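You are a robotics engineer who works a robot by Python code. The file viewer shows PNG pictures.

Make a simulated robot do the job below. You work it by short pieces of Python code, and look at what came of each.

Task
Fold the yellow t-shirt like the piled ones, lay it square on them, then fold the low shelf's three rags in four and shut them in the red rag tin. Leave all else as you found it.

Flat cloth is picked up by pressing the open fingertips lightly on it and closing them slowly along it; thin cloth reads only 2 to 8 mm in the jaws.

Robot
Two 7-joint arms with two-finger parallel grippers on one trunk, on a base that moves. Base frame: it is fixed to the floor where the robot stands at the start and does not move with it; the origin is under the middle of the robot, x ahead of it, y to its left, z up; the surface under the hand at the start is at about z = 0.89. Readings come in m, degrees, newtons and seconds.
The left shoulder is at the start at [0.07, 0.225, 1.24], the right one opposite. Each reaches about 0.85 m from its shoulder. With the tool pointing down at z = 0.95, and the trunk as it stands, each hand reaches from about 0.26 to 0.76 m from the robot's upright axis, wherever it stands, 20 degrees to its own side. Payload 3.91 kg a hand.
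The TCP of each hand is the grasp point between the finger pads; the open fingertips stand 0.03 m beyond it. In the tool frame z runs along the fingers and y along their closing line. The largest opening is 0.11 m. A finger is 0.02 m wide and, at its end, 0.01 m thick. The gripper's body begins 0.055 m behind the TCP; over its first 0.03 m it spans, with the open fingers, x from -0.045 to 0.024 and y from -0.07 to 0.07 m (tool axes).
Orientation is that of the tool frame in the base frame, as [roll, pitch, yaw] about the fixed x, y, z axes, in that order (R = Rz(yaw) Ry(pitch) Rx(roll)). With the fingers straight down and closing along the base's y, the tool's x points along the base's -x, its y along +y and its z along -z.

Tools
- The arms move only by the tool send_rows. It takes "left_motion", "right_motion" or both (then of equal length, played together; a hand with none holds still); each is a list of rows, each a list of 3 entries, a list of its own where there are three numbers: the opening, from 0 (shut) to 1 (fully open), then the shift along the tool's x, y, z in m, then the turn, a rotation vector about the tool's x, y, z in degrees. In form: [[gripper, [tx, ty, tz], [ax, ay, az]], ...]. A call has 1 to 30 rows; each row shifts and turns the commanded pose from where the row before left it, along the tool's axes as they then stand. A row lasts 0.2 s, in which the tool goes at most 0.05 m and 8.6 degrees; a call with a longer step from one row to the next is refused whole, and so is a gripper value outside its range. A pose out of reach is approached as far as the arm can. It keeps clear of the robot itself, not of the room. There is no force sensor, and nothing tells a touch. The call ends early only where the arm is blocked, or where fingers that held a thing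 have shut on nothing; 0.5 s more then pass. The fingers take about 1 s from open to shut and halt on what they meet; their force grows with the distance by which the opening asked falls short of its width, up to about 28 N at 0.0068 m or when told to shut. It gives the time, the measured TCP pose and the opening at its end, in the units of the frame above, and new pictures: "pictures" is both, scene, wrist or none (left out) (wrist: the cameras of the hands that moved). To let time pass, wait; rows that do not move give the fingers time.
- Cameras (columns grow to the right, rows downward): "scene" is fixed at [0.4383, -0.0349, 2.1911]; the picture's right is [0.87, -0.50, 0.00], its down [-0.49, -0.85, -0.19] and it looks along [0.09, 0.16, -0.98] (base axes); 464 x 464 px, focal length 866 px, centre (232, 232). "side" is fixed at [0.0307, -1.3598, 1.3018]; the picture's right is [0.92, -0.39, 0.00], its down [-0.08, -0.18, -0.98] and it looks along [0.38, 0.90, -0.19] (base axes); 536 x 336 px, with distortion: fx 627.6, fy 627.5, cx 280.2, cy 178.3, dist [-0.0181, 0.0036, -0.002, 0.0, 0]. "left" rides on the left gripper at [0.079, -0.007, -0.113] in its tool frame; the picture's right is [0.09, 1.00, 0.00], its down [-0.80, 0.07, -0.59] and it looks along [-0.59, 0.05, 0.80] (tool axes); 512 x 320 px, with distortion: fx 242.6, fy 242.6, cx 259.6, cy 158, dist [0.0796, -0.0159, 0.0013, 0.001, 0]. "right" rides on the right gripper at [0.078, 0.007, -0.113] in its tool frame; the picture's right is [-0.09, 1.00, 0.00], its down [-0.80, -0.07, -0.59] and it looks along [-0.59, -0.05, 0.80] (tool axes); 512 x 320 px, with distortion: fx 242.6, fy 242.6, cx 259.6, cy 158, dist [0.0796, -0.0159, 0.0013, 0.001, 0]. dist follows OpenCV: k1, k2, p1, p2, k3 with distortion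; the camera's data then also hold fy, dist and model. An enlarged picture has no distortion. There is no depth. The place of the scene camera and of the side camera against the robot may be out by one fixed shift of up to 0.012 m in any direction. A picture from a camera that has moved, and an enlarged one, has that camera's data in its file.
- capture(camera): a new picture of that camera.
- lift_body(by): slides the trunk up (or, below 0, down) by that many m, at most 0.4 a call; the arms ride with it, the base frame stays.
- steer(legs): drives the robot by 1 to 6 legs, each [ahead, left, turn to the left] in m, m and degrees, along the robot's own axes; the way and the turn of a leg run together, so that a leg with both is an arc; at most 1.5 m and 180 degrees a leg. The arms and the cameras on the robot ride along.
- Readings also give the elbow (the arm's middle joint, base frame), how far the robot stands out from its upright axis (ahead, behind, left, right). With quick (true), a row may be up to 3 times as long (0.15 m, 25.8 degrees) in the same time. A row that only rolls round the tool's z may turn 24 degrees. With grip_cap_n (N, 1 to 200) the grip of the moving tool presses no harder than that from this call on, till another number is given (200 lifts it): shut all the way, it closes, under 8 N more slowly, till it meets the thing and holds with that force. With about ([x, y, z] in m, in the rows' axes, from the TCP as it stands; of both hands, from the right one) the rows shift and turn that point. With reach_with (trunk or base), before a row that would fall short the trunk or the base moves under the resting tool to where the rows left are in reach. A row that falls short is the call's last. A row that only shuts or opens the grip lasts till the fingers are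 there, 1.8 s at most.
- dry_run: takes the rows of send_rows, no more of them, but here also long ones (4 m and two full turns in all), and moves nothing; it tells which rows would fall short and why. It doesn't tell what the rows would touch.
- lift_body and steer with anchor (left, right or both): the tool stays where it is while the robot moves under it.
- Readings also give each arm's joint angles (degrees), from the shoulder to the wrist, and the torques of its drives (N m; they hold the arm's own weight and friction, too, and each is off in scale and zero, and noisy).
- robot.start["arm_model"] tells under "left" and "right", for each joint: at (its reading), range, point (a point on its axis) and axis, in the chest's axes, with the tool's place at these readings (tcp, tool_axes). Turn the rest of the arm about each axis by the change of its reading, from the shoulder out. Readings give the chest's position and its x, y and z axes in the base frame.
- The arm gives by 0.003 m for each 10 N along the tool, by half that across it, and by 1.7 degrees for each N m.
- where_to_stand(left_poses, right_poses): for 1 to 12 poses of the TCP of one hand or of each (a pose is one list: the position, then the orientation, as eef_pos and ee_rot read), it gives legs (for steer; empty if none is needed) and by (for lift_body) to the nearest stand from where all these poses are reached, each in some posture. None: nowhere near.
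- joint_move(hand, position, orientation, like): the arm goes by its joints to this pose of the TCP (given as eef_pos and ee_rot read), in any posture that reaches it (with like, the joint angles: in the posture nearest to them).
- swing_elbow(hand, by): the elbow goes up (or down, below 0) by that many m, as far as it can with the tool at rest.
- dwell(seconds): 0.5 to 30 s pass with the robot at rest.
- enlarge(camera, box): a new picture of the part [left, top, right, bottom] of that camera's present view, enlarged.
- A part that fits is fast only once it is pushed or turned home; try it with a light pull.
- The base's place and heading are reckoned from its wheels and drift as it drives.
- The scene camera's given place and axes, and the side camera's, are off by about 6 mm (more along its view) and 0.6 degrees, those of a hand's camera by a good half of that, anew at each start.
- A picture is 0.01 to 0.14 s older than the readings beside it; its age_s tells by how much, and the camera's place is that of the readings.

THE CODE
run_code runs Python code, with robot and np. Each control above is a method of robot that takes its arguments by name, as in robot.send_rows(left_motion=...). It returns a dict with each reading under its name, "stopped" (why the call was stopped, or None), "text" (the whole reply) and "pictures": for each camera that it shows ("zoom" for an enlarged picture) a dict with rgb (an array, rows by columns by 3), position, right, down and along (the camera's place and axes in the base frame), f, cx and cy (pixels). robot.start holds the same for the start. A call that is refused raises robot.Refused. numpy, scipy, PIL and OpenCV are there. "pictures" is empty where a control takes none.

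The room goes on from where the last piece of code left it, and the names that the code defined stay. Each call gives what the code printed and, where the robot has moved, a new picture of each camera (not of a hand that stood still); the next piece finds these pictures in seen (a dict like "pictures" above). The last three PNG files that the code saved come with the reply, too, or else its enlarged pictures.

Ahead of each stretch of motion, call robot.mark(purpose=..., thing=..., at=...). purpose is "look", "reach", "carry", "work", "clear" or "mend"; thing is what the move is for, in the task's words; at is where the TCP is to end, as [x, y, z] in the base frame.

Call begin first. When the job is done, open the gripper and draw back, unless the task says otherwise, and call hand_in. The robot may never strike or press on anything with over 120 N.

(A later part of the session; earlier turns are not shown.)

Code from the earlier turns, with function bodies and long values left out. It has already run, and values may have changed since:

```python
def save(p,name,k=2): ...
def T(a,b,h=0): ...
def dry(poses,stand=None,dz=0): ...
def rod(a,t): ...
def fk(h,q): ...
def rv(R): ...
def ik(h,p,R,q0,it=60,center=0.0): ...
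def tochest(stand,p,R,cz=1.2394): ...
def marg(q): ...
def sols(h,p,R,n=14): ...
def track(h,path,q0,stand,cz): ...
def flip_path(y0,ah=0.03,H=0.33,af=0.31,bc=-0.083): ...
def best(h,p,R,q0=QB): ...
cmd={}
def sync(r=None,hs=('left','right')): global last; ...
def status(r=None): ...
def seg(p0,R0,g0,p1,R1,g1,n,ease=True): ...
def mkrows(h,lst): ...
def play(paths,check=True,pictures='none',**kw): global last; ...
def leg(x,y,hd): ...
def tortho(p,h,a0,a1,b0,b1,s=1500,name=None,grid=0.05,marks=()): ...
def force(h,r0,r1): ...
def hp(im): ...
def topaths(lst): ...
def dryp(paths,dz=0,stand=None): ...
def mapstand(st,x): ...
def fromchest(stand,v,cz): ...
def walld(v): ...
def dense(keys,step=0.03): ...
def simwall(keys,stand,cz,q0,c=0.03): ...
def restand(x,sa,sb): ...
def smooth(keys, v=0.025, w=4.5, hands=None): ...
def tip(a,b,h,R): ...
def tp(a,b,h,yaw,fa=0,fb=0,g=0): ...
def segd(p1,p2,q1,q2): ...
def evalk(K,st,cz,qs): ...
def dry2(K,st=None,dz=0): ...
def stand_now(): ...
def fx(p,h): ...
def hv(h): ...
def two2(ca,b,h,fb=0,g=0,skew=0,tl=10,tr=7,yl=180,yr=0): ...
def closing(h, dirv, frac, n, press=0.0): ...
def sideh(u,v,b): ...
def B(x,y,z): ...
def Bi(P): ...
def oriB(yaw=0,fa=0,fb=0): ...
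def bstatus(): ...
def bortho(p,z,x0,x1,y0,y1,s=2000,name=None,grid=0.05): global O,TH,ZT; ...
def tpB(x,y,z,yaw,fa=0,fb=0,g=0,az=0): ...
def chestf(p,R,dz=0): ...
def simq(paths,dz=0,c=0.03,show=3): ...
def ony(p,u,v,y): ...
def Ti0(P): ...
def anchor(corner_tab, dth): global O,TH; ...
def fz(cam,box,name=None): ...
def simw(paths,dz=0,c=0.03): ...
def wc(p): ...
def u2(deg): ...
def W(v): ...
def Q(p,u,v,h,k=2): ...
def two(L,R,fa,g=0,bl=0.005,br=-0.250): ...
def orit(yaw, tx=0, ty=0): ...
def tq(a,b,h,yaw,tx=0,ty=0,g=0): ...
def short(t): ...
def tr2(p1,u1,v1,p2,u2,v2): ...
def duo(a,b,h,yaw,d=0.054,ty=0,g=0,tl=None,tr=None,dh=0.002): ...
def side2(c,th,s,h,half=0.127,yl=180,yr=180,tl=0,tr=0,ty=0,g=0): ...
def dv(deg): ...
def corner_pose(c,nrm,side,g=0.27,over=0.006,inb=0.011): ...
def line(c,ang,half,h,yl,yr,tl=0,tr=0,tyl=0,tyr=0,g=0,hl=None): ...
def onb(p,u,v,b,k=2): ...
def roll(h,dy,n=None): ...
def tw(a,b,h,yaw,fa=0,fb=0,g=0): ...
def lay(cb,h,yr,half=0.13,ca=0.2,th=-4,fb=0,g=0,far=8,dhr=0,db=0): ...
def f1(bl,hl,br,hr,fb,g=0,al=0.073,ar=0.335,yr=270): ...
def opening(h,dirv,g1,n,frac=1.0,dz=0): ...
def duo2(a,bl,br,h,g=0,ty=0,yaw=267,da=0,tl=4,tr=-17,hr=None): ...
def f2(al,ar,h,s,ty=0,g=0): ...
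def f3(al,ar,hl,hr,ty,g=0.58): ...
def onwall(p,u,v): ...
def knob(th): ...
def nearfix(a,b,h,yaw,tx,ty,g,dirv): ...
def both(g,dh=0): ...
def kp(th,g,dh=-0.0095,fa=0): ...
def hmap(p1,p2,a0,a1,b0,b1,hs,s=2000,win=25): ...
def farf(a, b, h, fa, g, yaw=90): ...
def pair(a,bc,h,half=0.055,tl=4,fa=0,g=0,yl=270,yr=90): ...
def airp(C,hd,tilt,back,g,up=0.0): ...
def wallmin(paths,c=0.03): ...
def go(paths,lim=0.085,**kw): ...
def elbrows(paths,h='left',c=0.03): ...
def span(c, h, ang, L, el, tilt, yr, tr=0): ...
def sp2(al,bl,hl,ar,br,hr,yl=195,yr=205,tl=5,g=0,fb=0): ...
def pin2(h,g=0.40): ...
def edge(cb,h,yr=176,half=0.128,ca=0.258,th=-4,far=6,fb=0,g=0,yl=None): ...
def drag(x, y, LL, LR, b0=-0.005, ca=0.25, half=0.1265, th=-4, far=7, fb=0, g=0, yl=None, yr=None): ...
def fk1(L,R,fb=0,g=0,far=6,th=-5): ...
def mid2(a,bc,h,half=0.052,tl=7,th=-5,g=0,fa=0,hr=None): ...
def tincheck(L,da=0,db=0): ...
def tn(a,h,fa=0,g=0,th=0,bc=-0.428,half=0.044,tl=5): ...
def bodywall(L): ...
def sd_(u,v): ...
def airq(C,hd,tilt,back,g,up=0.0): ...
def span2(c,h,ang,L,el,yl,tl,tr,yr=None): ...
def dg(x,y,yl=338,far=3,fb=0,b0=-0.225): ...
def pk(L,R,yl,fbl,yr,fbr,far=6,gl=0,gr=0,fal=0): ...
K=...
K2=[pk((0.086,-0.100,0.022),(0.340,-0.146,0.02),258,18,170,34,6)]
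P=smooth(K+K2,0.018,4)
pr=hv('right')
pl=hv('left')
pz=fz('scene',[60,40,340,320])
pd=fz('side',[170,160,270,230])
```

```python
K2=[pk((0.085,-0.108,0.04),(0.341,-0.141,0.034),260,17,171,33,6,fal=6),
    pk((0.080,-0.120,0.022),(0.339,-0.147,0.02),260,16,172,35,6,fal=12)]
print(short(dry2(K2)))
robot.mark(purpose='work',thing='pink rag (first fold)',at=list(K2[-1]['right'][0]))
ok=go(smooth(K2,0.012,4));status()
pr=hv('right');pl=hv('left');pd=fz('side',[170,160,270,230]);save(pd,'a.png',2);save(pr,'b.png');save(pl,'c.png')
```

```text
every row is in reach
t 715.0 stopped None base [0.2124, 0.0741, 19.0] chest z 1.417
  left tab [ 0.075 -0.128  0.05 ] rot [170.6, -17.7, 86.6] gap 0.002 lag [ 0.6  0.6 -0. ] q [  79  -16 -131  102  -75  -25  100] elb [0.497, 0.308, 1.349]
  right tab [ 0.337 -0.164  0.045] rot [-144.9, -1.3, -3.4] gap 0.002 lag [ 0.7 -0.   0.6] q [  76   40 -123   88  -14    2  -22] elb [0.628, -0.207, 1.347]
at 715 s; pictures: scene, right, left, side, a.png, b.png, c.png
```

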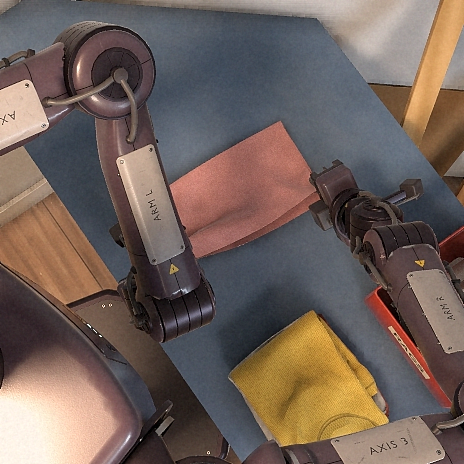

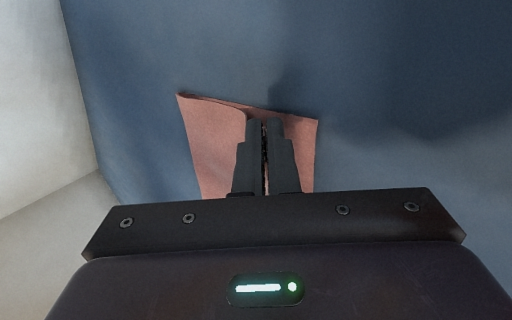

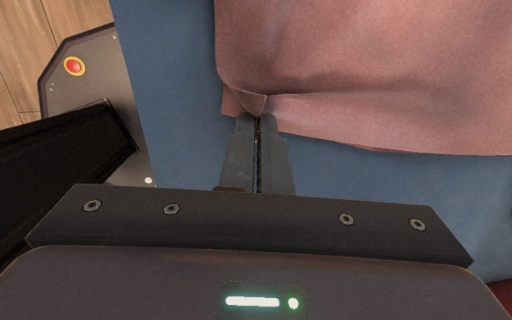

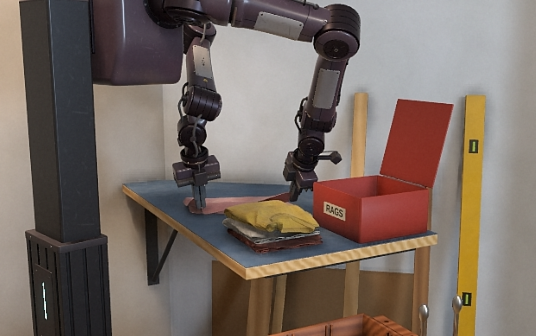

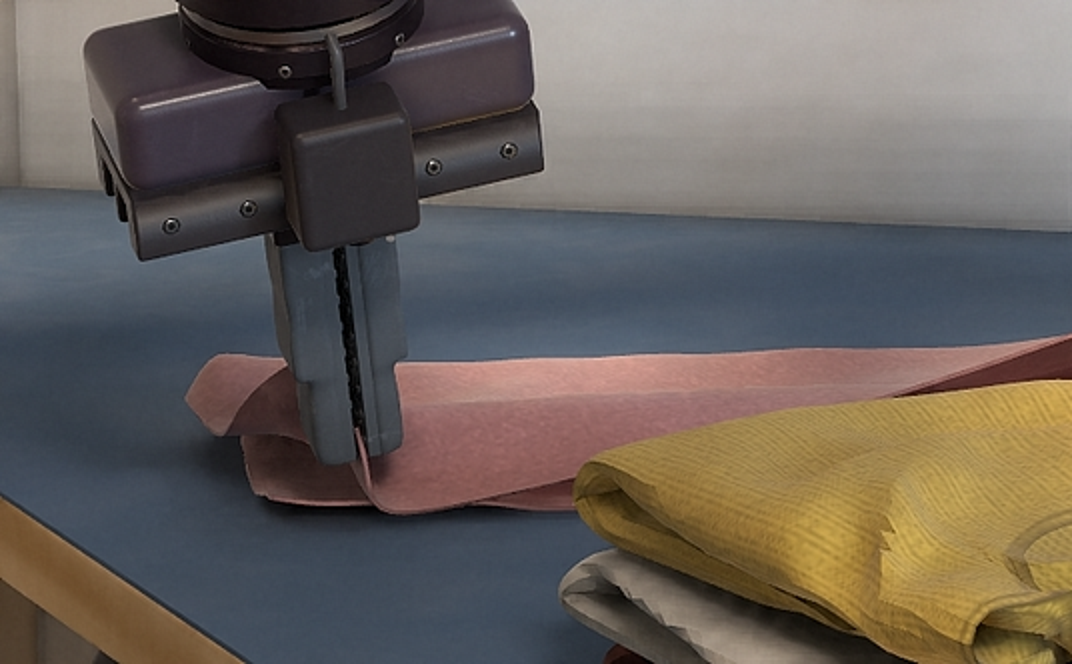

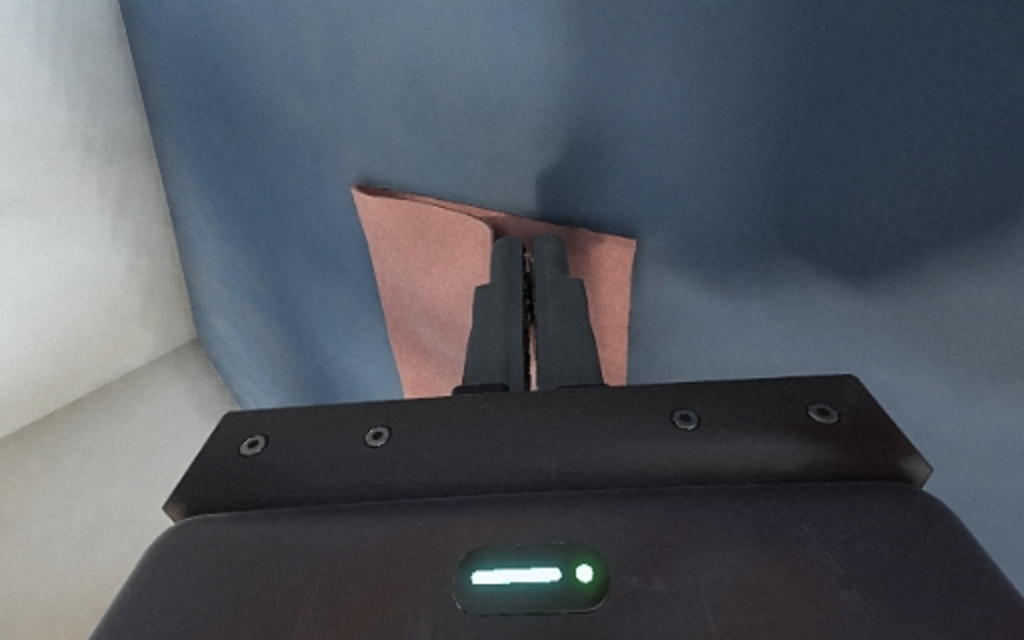

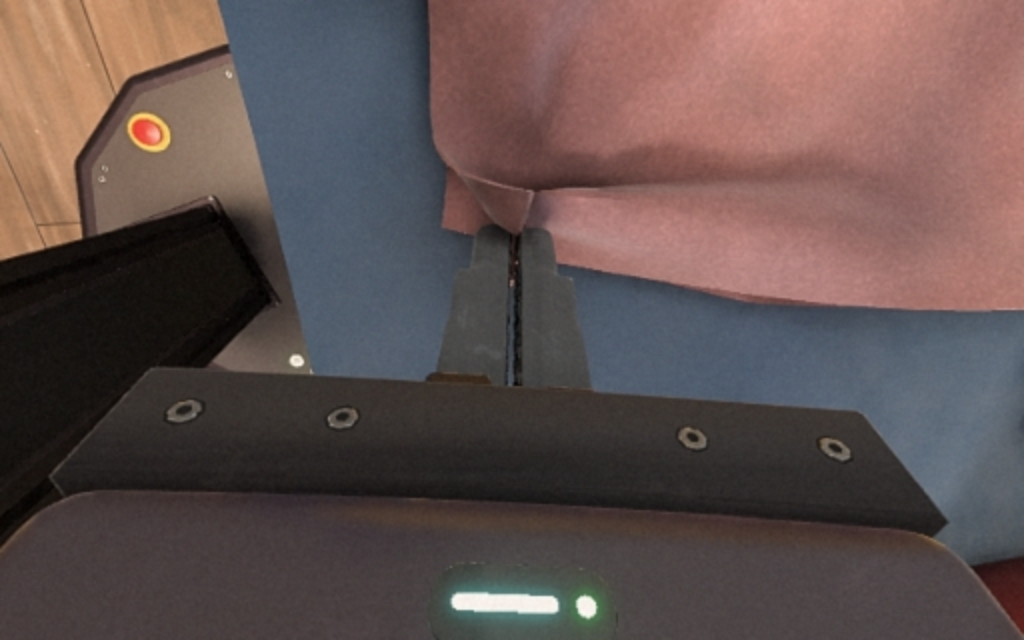

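```python
robot.mark(purpose='clear',thing='pink rag (first fold)',at=list(T(0.2,-0.09,0.15)))
o={'left':opening('left',dv(180),0.28,4),'right':opening('right',dv(-90),0.26,4,frac=0.7,dz=0.004)}
ok=go(o)
K=[pk((0.066,-0.122,0.05),(0.338,-0.178,0.045),260,14,170,33,6,gl=0.32,gr=0.3,fal=12),
   pk((0.09,-0.10,0.10),(0.32,-0.185,0.10),261,6,150,22,3,gl=0.4,gr=0.4,fal=8),
   pk((0.16,-0.055,0.125),(0.255,-0.165,0.125),262,-2,112,10,0,gl=0.5,gr=0.5,fal=3),
   mid2(0.205,-0.09,0.12,0.05,5,-8,0.52)]
print(short(dry2(K)))
robot.mark(purpose='reach',thing='pink rag (second fold)',at=list(K[-1]['right'][0]))
if ok:ok=go(smooth(K,0.025,6))
status()
pr=hv('right');pl=hv('left')
tortho(pl,0.006,0.0,0.42,-0.24,0.08,2000,'a.png');tortho(pr,0.006,0.0,0.42,-0.24,0.08,2000,'b.png')
pd=fz('side',[170,150,320,250]);save(pd,'c.png',2)
```

```text
every row is in reach
t 721.0 stopped None base [0.2124, 0.0741, 19.0] chest z 1.4157
  left tab [ 0.212 -0.036  0.149] rot [179.8, 4.9, 85.3] gap 0.0562 lag [-0.3  1.6 -0.6] q [  97   22 -120  104  -58    2   56] elb [0.442, 0.494, 1.439]
  right tab [ 0.198 -0.141  0.149] rot [-179.9, 5.0, -94.7] gap 0.0573 lag [ 0.2  0.8 -0.5] q [  83   26 -105  111  -71  -14  107] elb [0.649, -0.132, 1.378]
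at 721 s; pictures: scene, right, left, side, a.png, b.png, c.png
```

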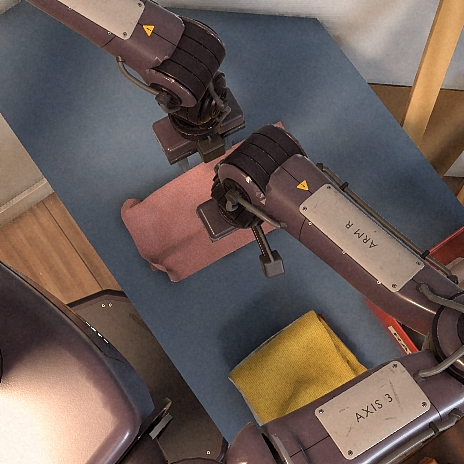

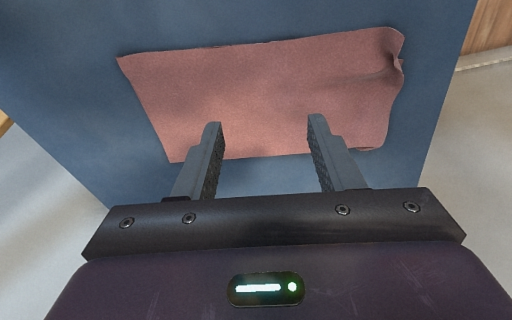

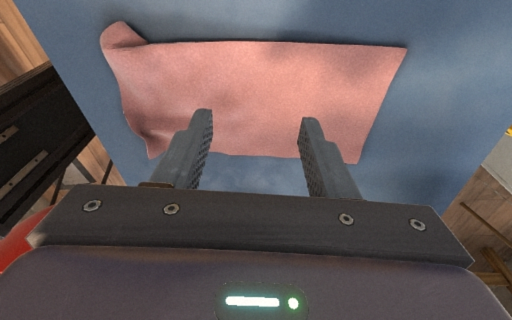

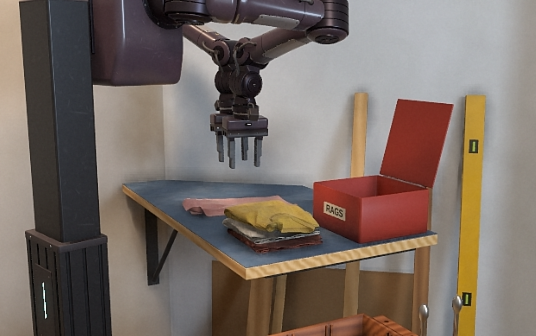

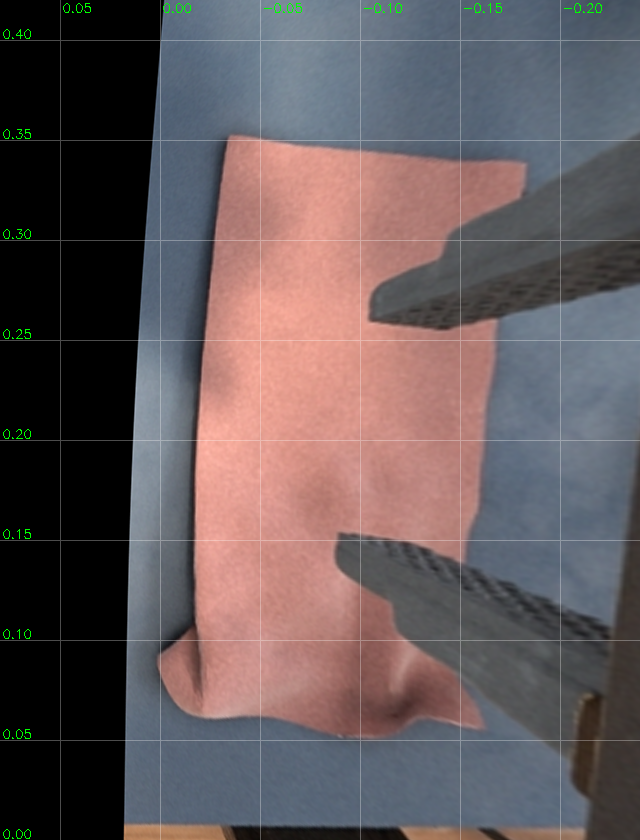

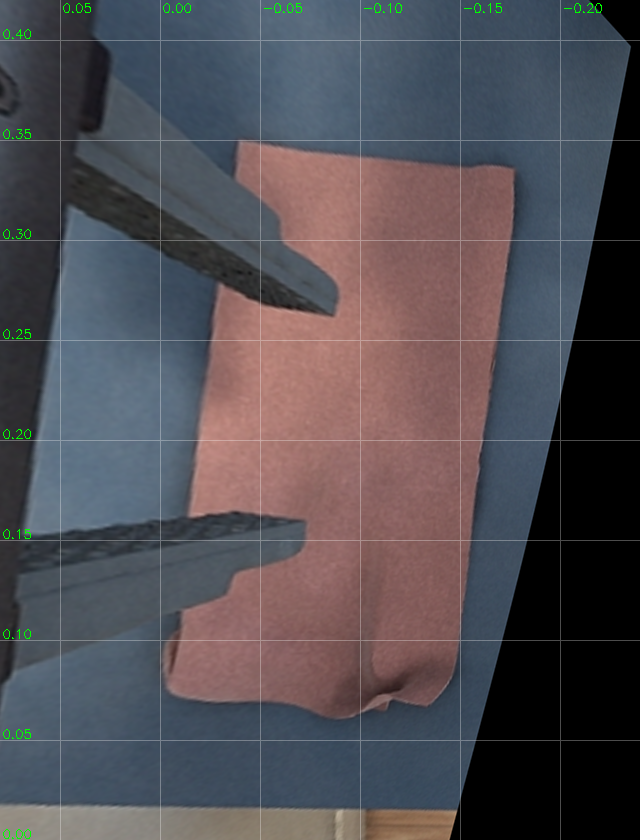

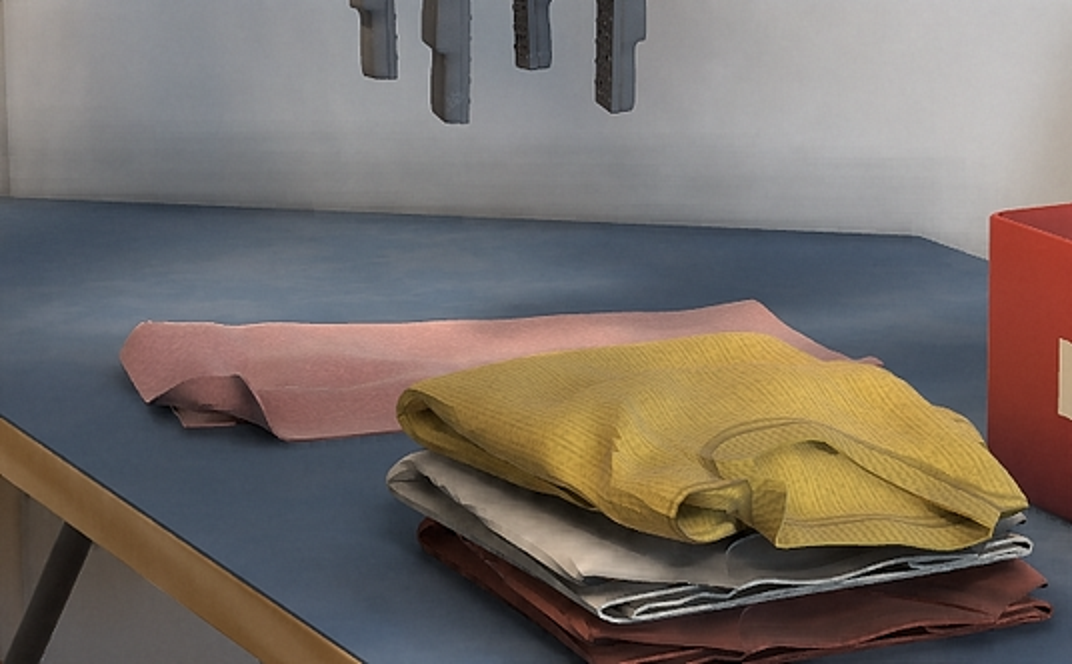

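```python
pz=fz('scene',[100,100,320,320]);tortho(pz,0.006,0.0,0.42,-0.24,0.08,2000,'a.png')
MA,MB,MT=0.2015,-0.089,-6
K=[mid2(MA,MB,0.03,0.044,5,MT,0.52),mid2(MA,MB,0.008,0.044,5,MT,0.52)]
K2=[mid2(MA,MB,0.0,0.044,5,MT,0.52)]
print(short(dry2(K+K2)))
robot.mark(purpose='reach',thing='pink rag (second fold)',at=list(K2[-1]['right'][0]))
P=smooth(K,0.022,5)
for h in P:P[h]+=[mid2(MA,MB,x,0.044,5,MT,0.52)[h] for x in (0.003,0.0)]
ok=go(P);status()
pr=hv('right');pl=hv('left');save(pr,'b.png');save(pl,'c.png')
```

```text
every row is in reach
t 723.1 stopped None base [0.2124, 0.0741, 19.0] chest z 1.4171
  left tab [ 0.207 -0.041  0.033] rot [179.9, 5.1, 87.2] gap 0.0562 lag [0.2 1.3 2.6] q [  80   17 -123   89  -50   -6   50] elb [0.451, 0.471, 1.357]
  right tab [ 0.197 -0.135  0.033] rot [-179.9, 5.1, -92.6] gap 0.0573 lag [-0.1  0.1  3.1] q [  72   20 -114   95  -56  -20   93] elb [0.635, -0.109, 1.319]
at 723 s; pictures: scene, right, left, side, a.png, b.png, c.png
```

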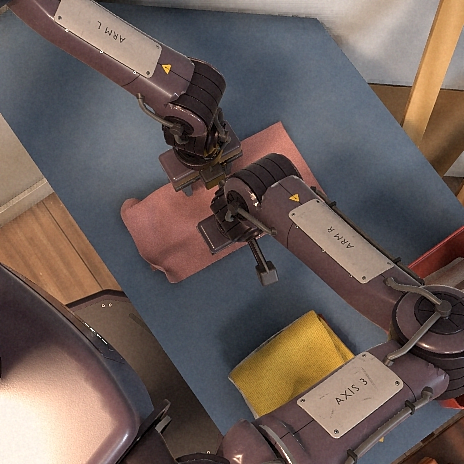

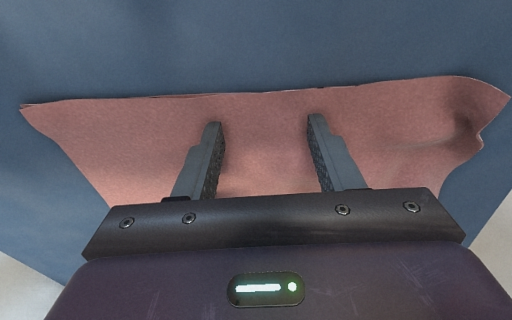

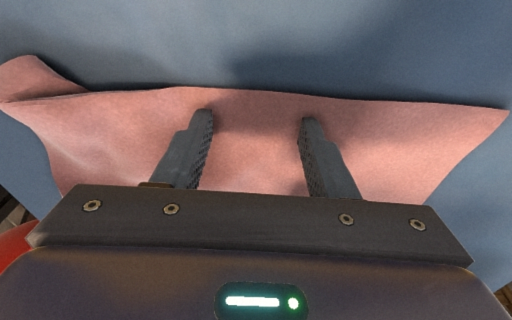

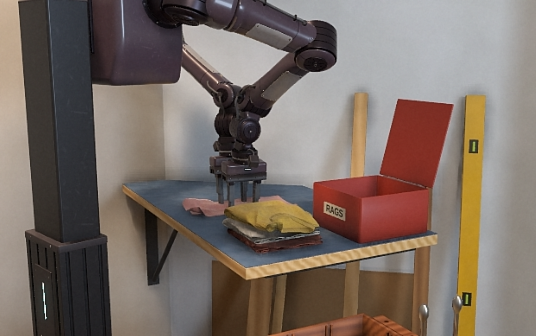

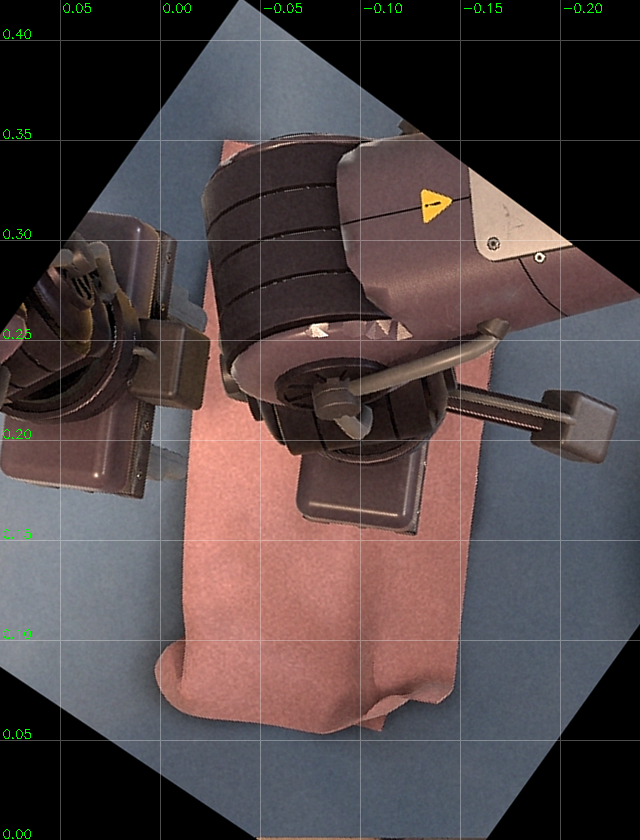

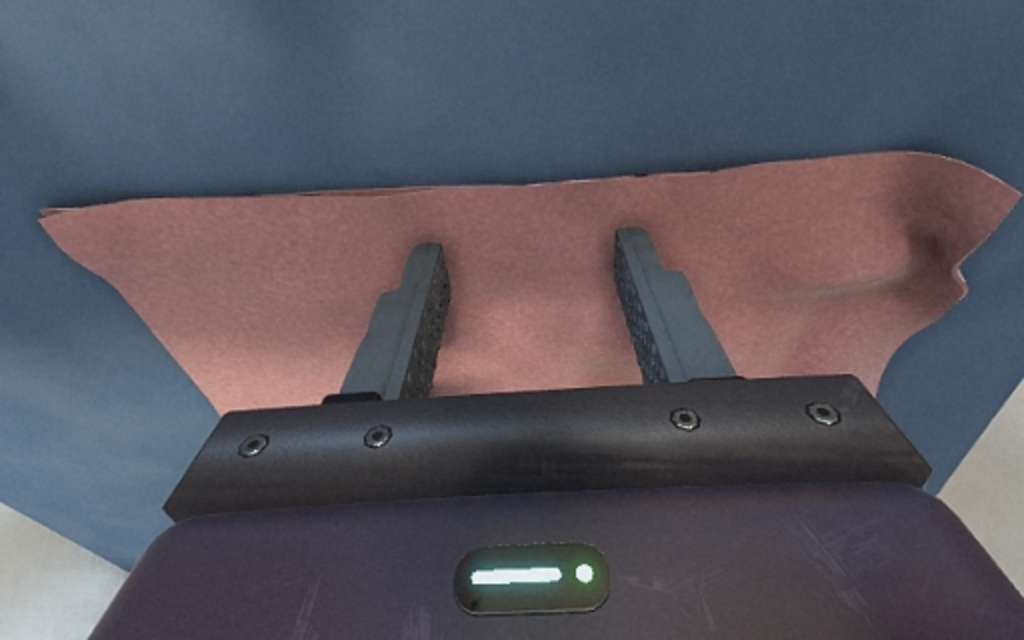

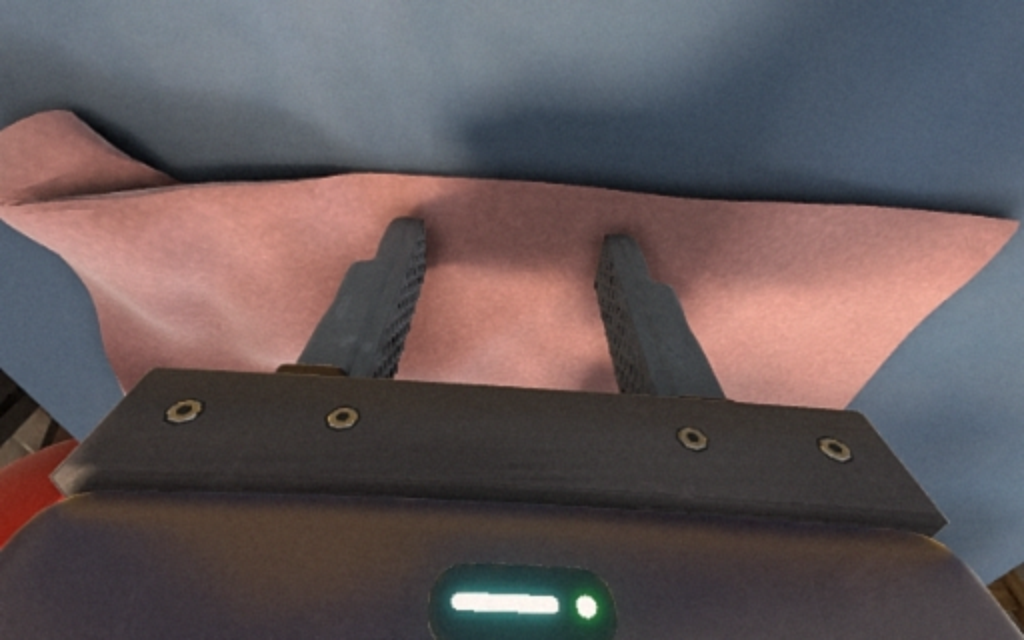

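```python
robot.mark(purpose='work',thing='pink rag (second fold)',at=list(cmd['right'][0]))
P={'left':closing('left',dv(0),0,11,press=0.001),'right':closing('right',dv(0),0,11,press=0.0006)}
ok=play(P);status()
pr=hv('right');pl=hv('left');save(pr,'b.png');save(pl,'c.png')
```

```text
t 731.4 stopped None base [0.2124, 0.0741, 19.0] chest z 1.4167
  left tab [ 0.207 -0.042  0.032] rot [-180.0, 4.9, 87.1] gap 0.0105 lag [0.5 0.5 3.5] q [  80   17 -123   88  -50   -6   49] elb [0.4519, 0.47, 1.356]
  right tab [ 0.197 -0.134  0.033] rot [180.0, 5.3, -92.4] gap 0.0074 lag [-0.1  1.5  3.8] q [  72   20 -113   95  -56  -20   93] elb [0.635, -0.109, 1.319]
at 731 s; pictures: scene, right, left, side, b.png, c.png
```

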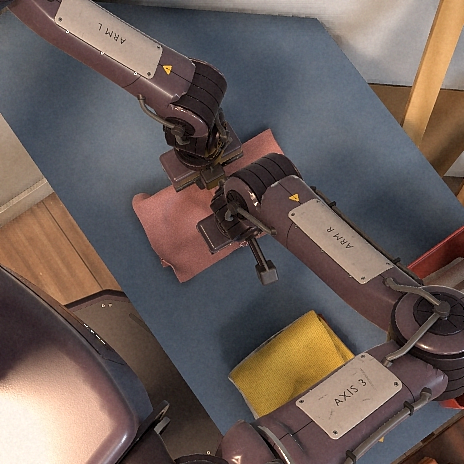

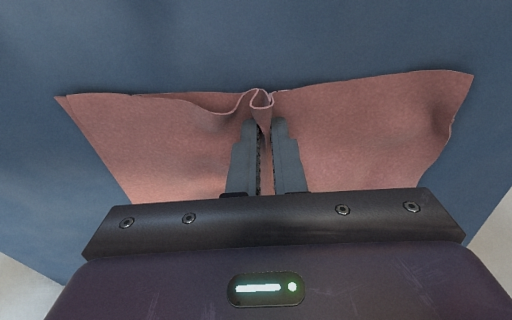

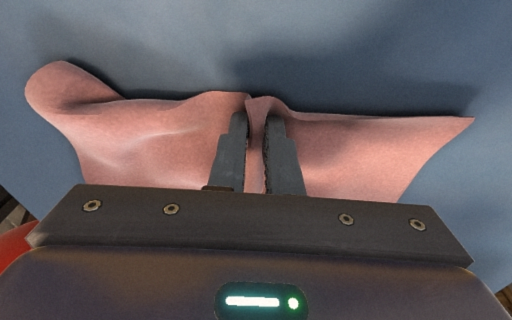

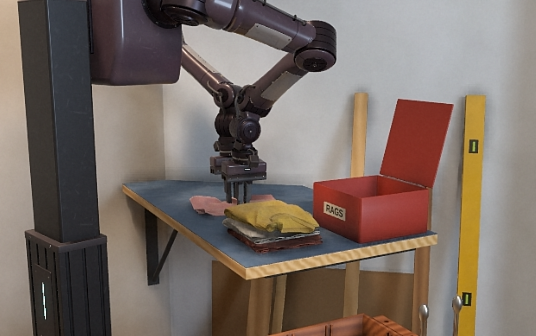

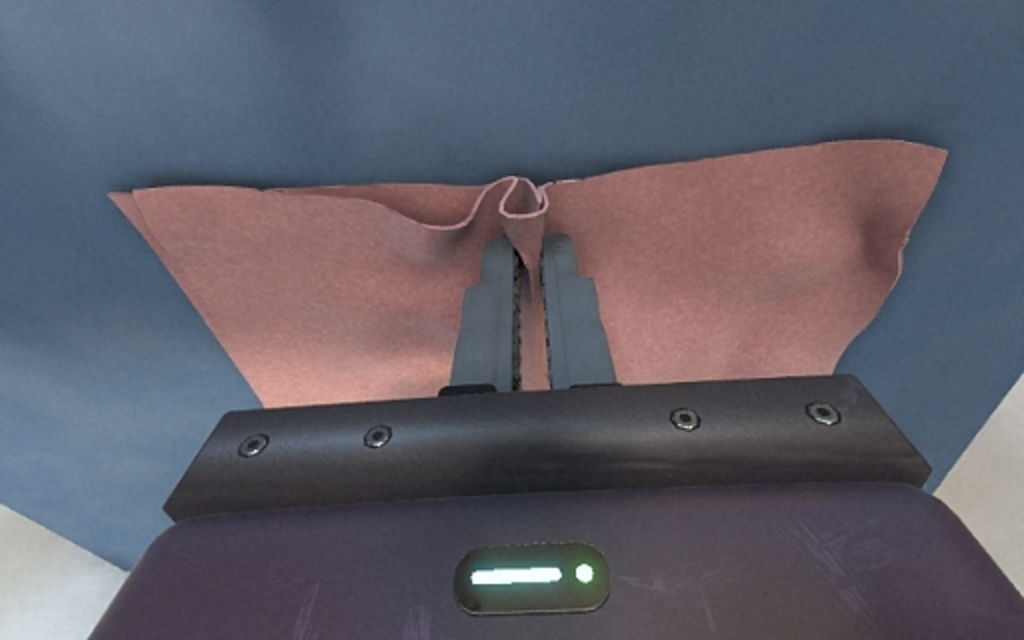

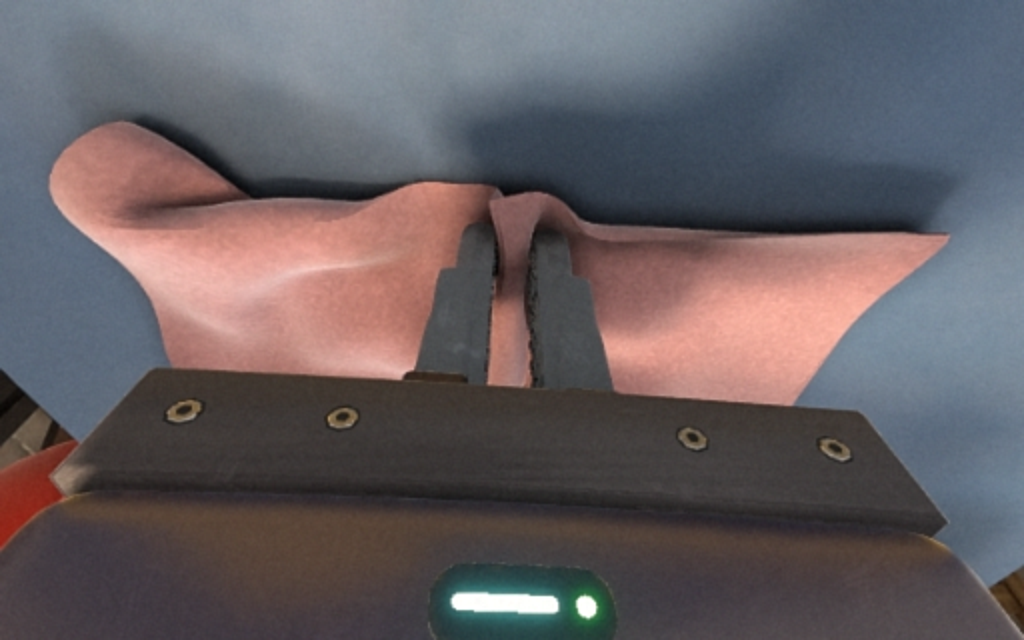

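```python
K=[mid2(MA,MB,0.06,0.044,5,MT,0),mid2(MA+0.005,MB,0.17,0.044,5,MT,0),mid2(0.22,MB-0.01,0.28,0.044,5,-2,0)]
print(short(dry2(K)))
robot.mark(purpose='work',thing='pink rag (second fold)',at=list(K[-1]['right'][0]))
ok=go(smooth(K,0.018,5));status()
pr=hv('right');pl=hv('left');save(pr,'b.png');save(pl,'c.png')
pd=fz('side',[170,70,320,220]);save(pd,'a.png',2)
```

```text
every row is in reach
t 735.5 stopped None base [0.2124, 0.0741, 19.0] chest z 1.4169
  left tab [ 0.222 -0.051  0.31 ] rot [179.9, 5.2, 91.3] gap 0.0105 lag [-0.1  1.9 -0.3] q [ 114   24 -108  110  -70   19   68] elb [0.416, 0.495, 1.525]
  right tab [ 0.218 -0.144  0.31 ] rot [179.9, 5.0, -88.9] gap 0.0043 lag [-0.7  1.2  0.1] q [ 115   28 -107  119  -70   15  109] elb [0.629, -0.149, 1.526]
at 736 s; pictures: scene, right, left, side, b.png, c.png, a.png
```

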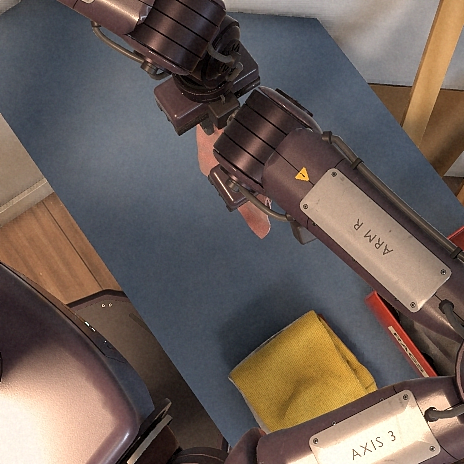

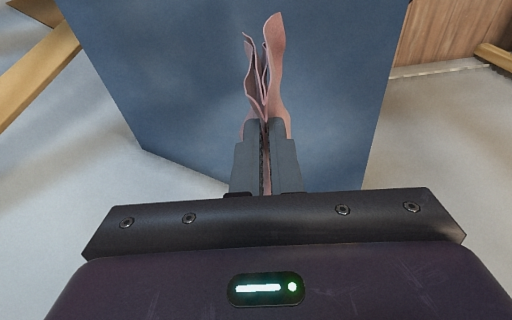

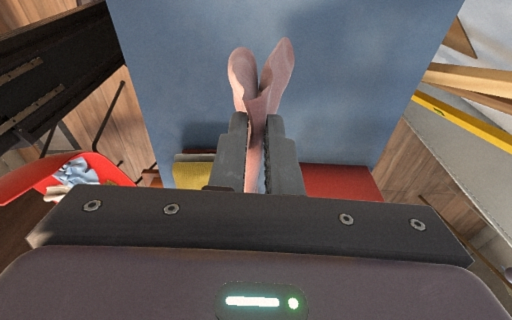

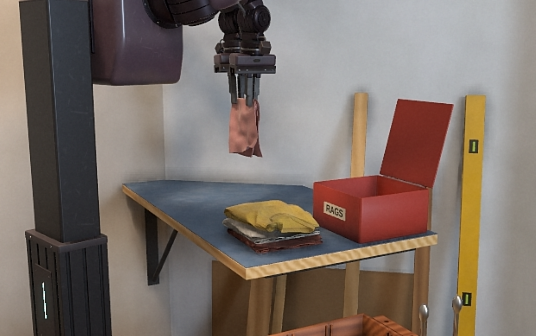

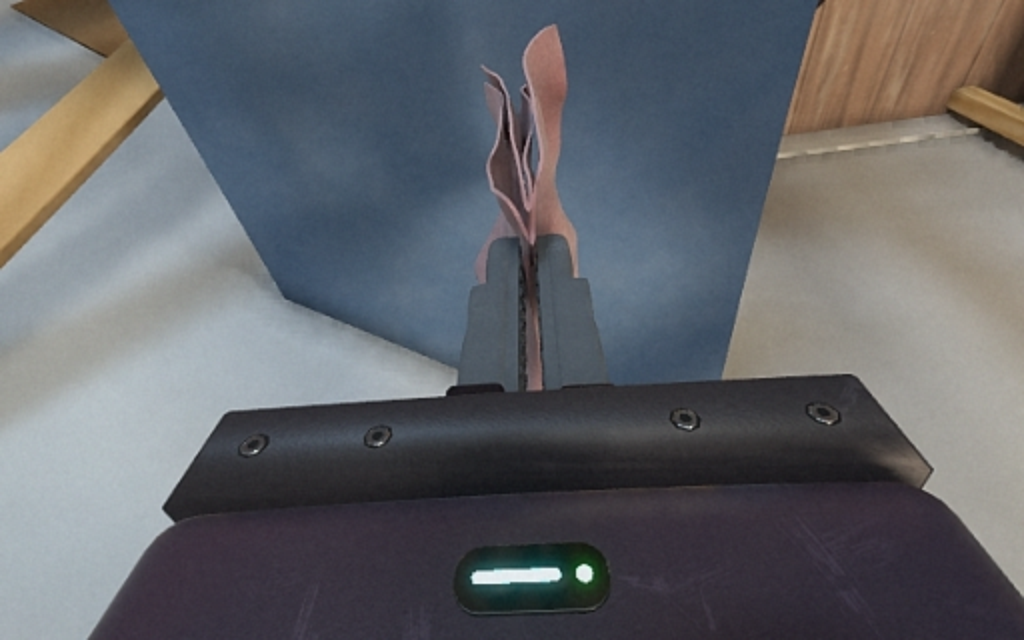

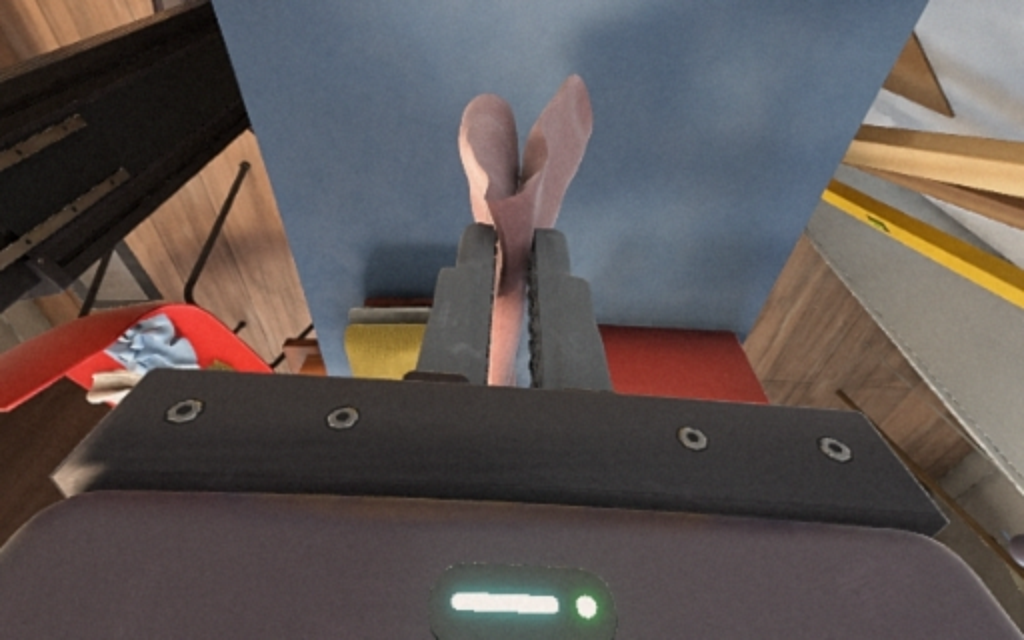

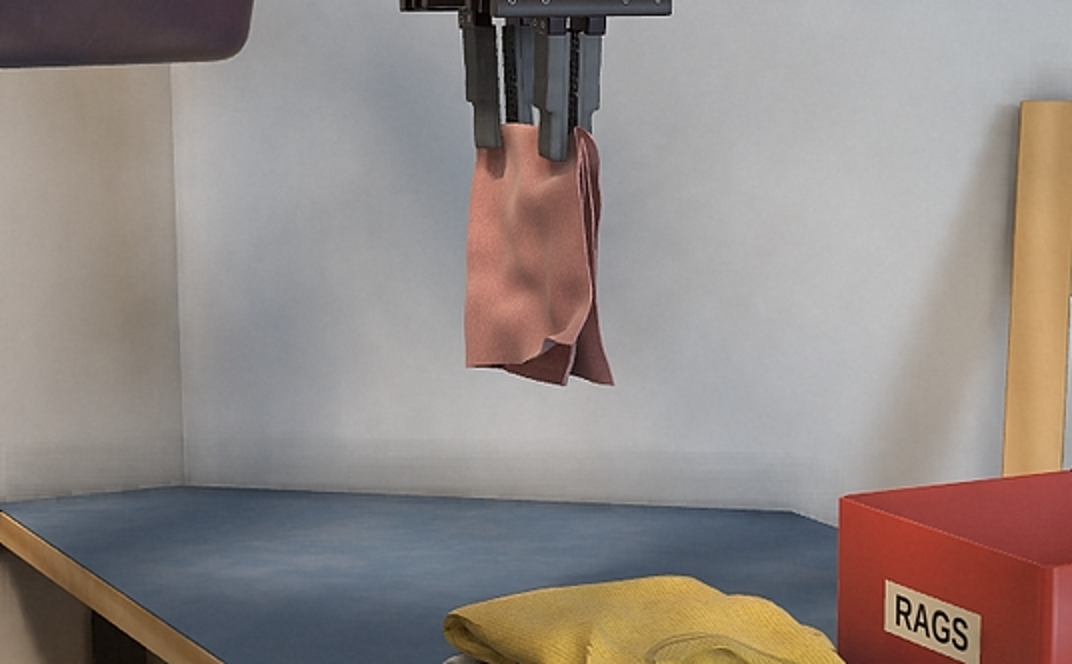

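```python
robot.mark(purpose='carry',thing='pink rag',at=list(T(0.22,-0.36,0.31)))
r=robot.steer(legs=[[0,0,-31]]);sync(r);status();print(stand_now())
pz=fz('scene',[264,180,464,420]);tortho(pz,0.107,0.22,0.56,-0.6,-0.28,2200,'a.png')
pr=hv('right');pl=hv('left');save(pr,'b.png');save(pl,'c.png')
```

```text
t 738.4 stopped None base [0.2137, 0.0778, -12.3] chest z 1.4169
  left tab [ 0.244 -0.278  0.309] rot [179.9, 5.3, 59.9] gap 0.0105 lag [0. 0. 0.] q [ 114   24 -108  110  -70   19   68] elb [0.6049, 0.327, 1.525]
  right tab [ 0.192 -0.356  0.31 ] rot [179.9, 5.0, -120.2] gap 0.0043 lag [0. 0. 0.] q [ 115   28 -107  119  -70   15  109] elb [0.451, -0.334, 1.526]
(np.float64(-0.17143433055227797), np.float64(-0.20084477134268), -15.5)
at 739 s; pictures: scene, right, left, side, a.png, b.png, c.png
```

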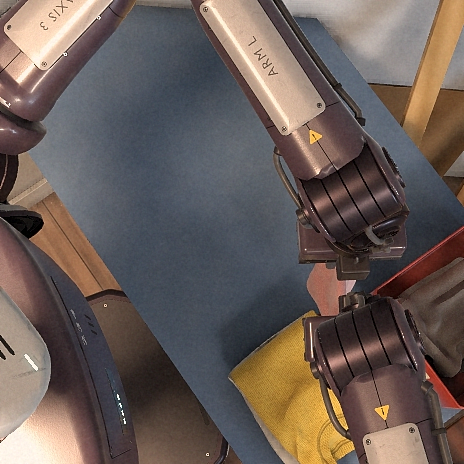

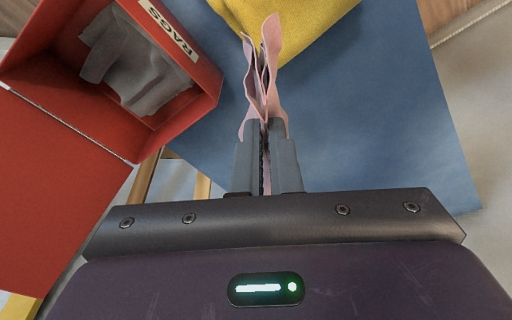

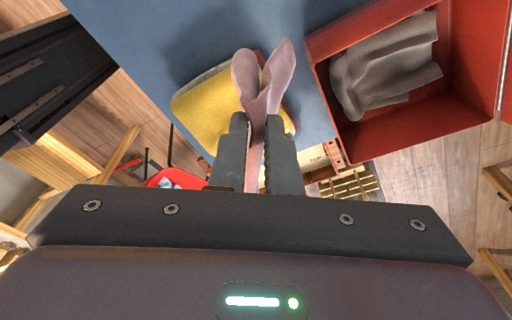

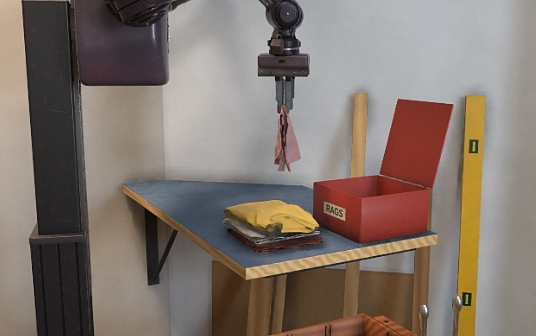

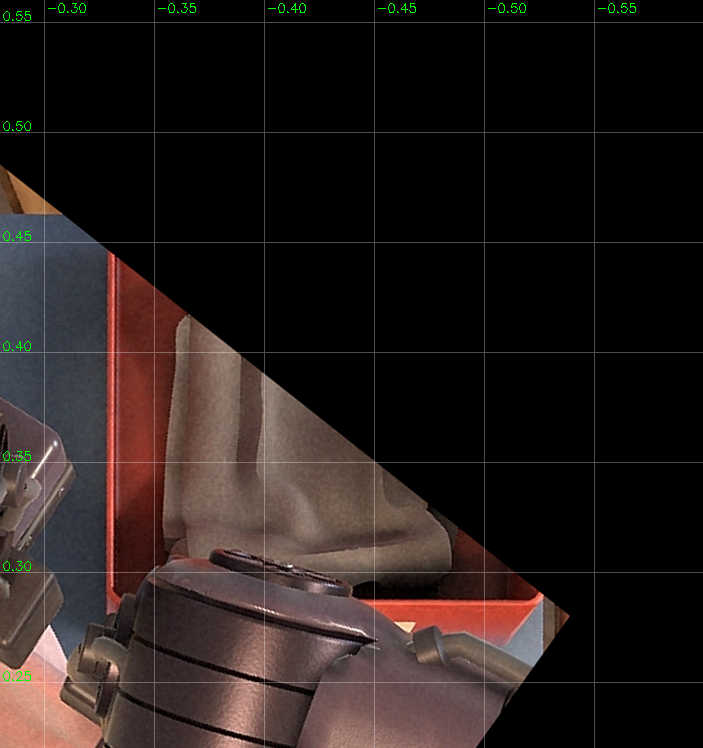

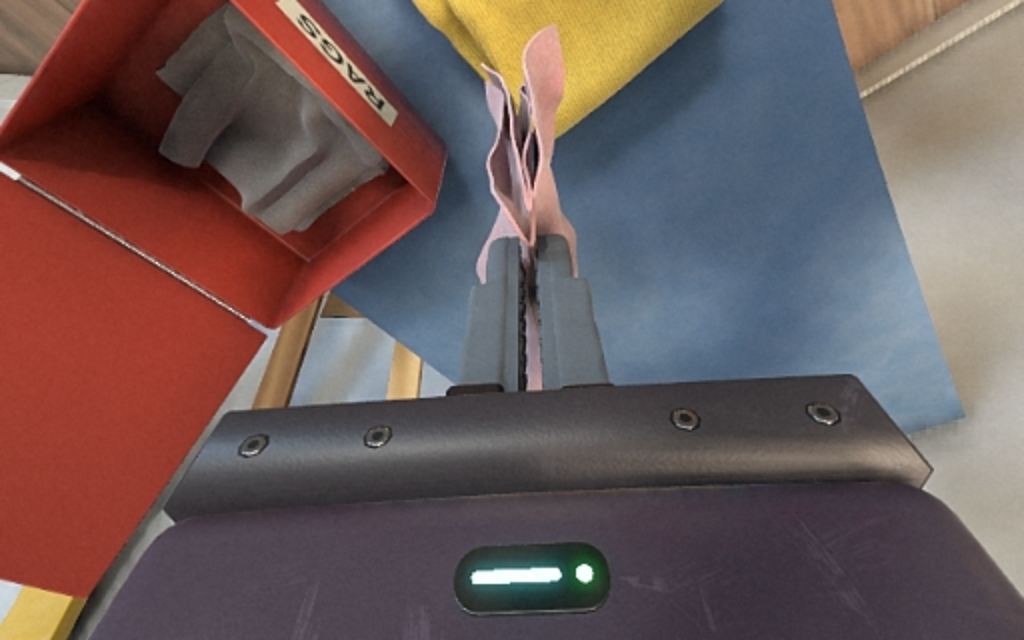

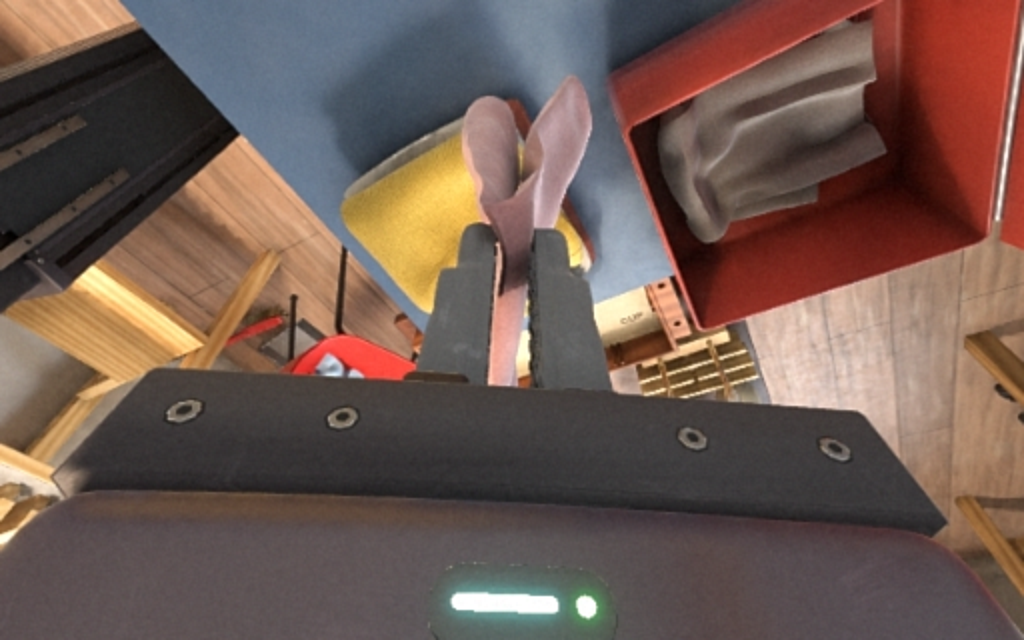

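```python
print('L rim',Q(pl,625,135,0.107),Q(pl,698,332,0.107),Q(pl,990,237,0.107))
print('R rim',Q(pr,436,210,0.107),Q(pr,272,330,0.107),Q(pr,0,152,0.107))
tortho(pl,0.02,0.25,0.53,-0.57,-0.3,2500,'a.png');tortho(pr,0.02,0.25,0.53,-0.57,-0.3,2500,'b.png')
pd=fz('side',[250,90,400,240]);save(pd,'c.png',2)
```

```text
L rim [ 0.287 -0.338  0.107] [ 0.284 -0.529  0.107] [ 0.482 -0.529  0.107]
R rim [ 0.288 -0.333  0.107] [ 0.476 -0.337  0.107] [ 0.468 -0.522  0.107]
at 739 s; pictures: a.png, b.png, c.png
```

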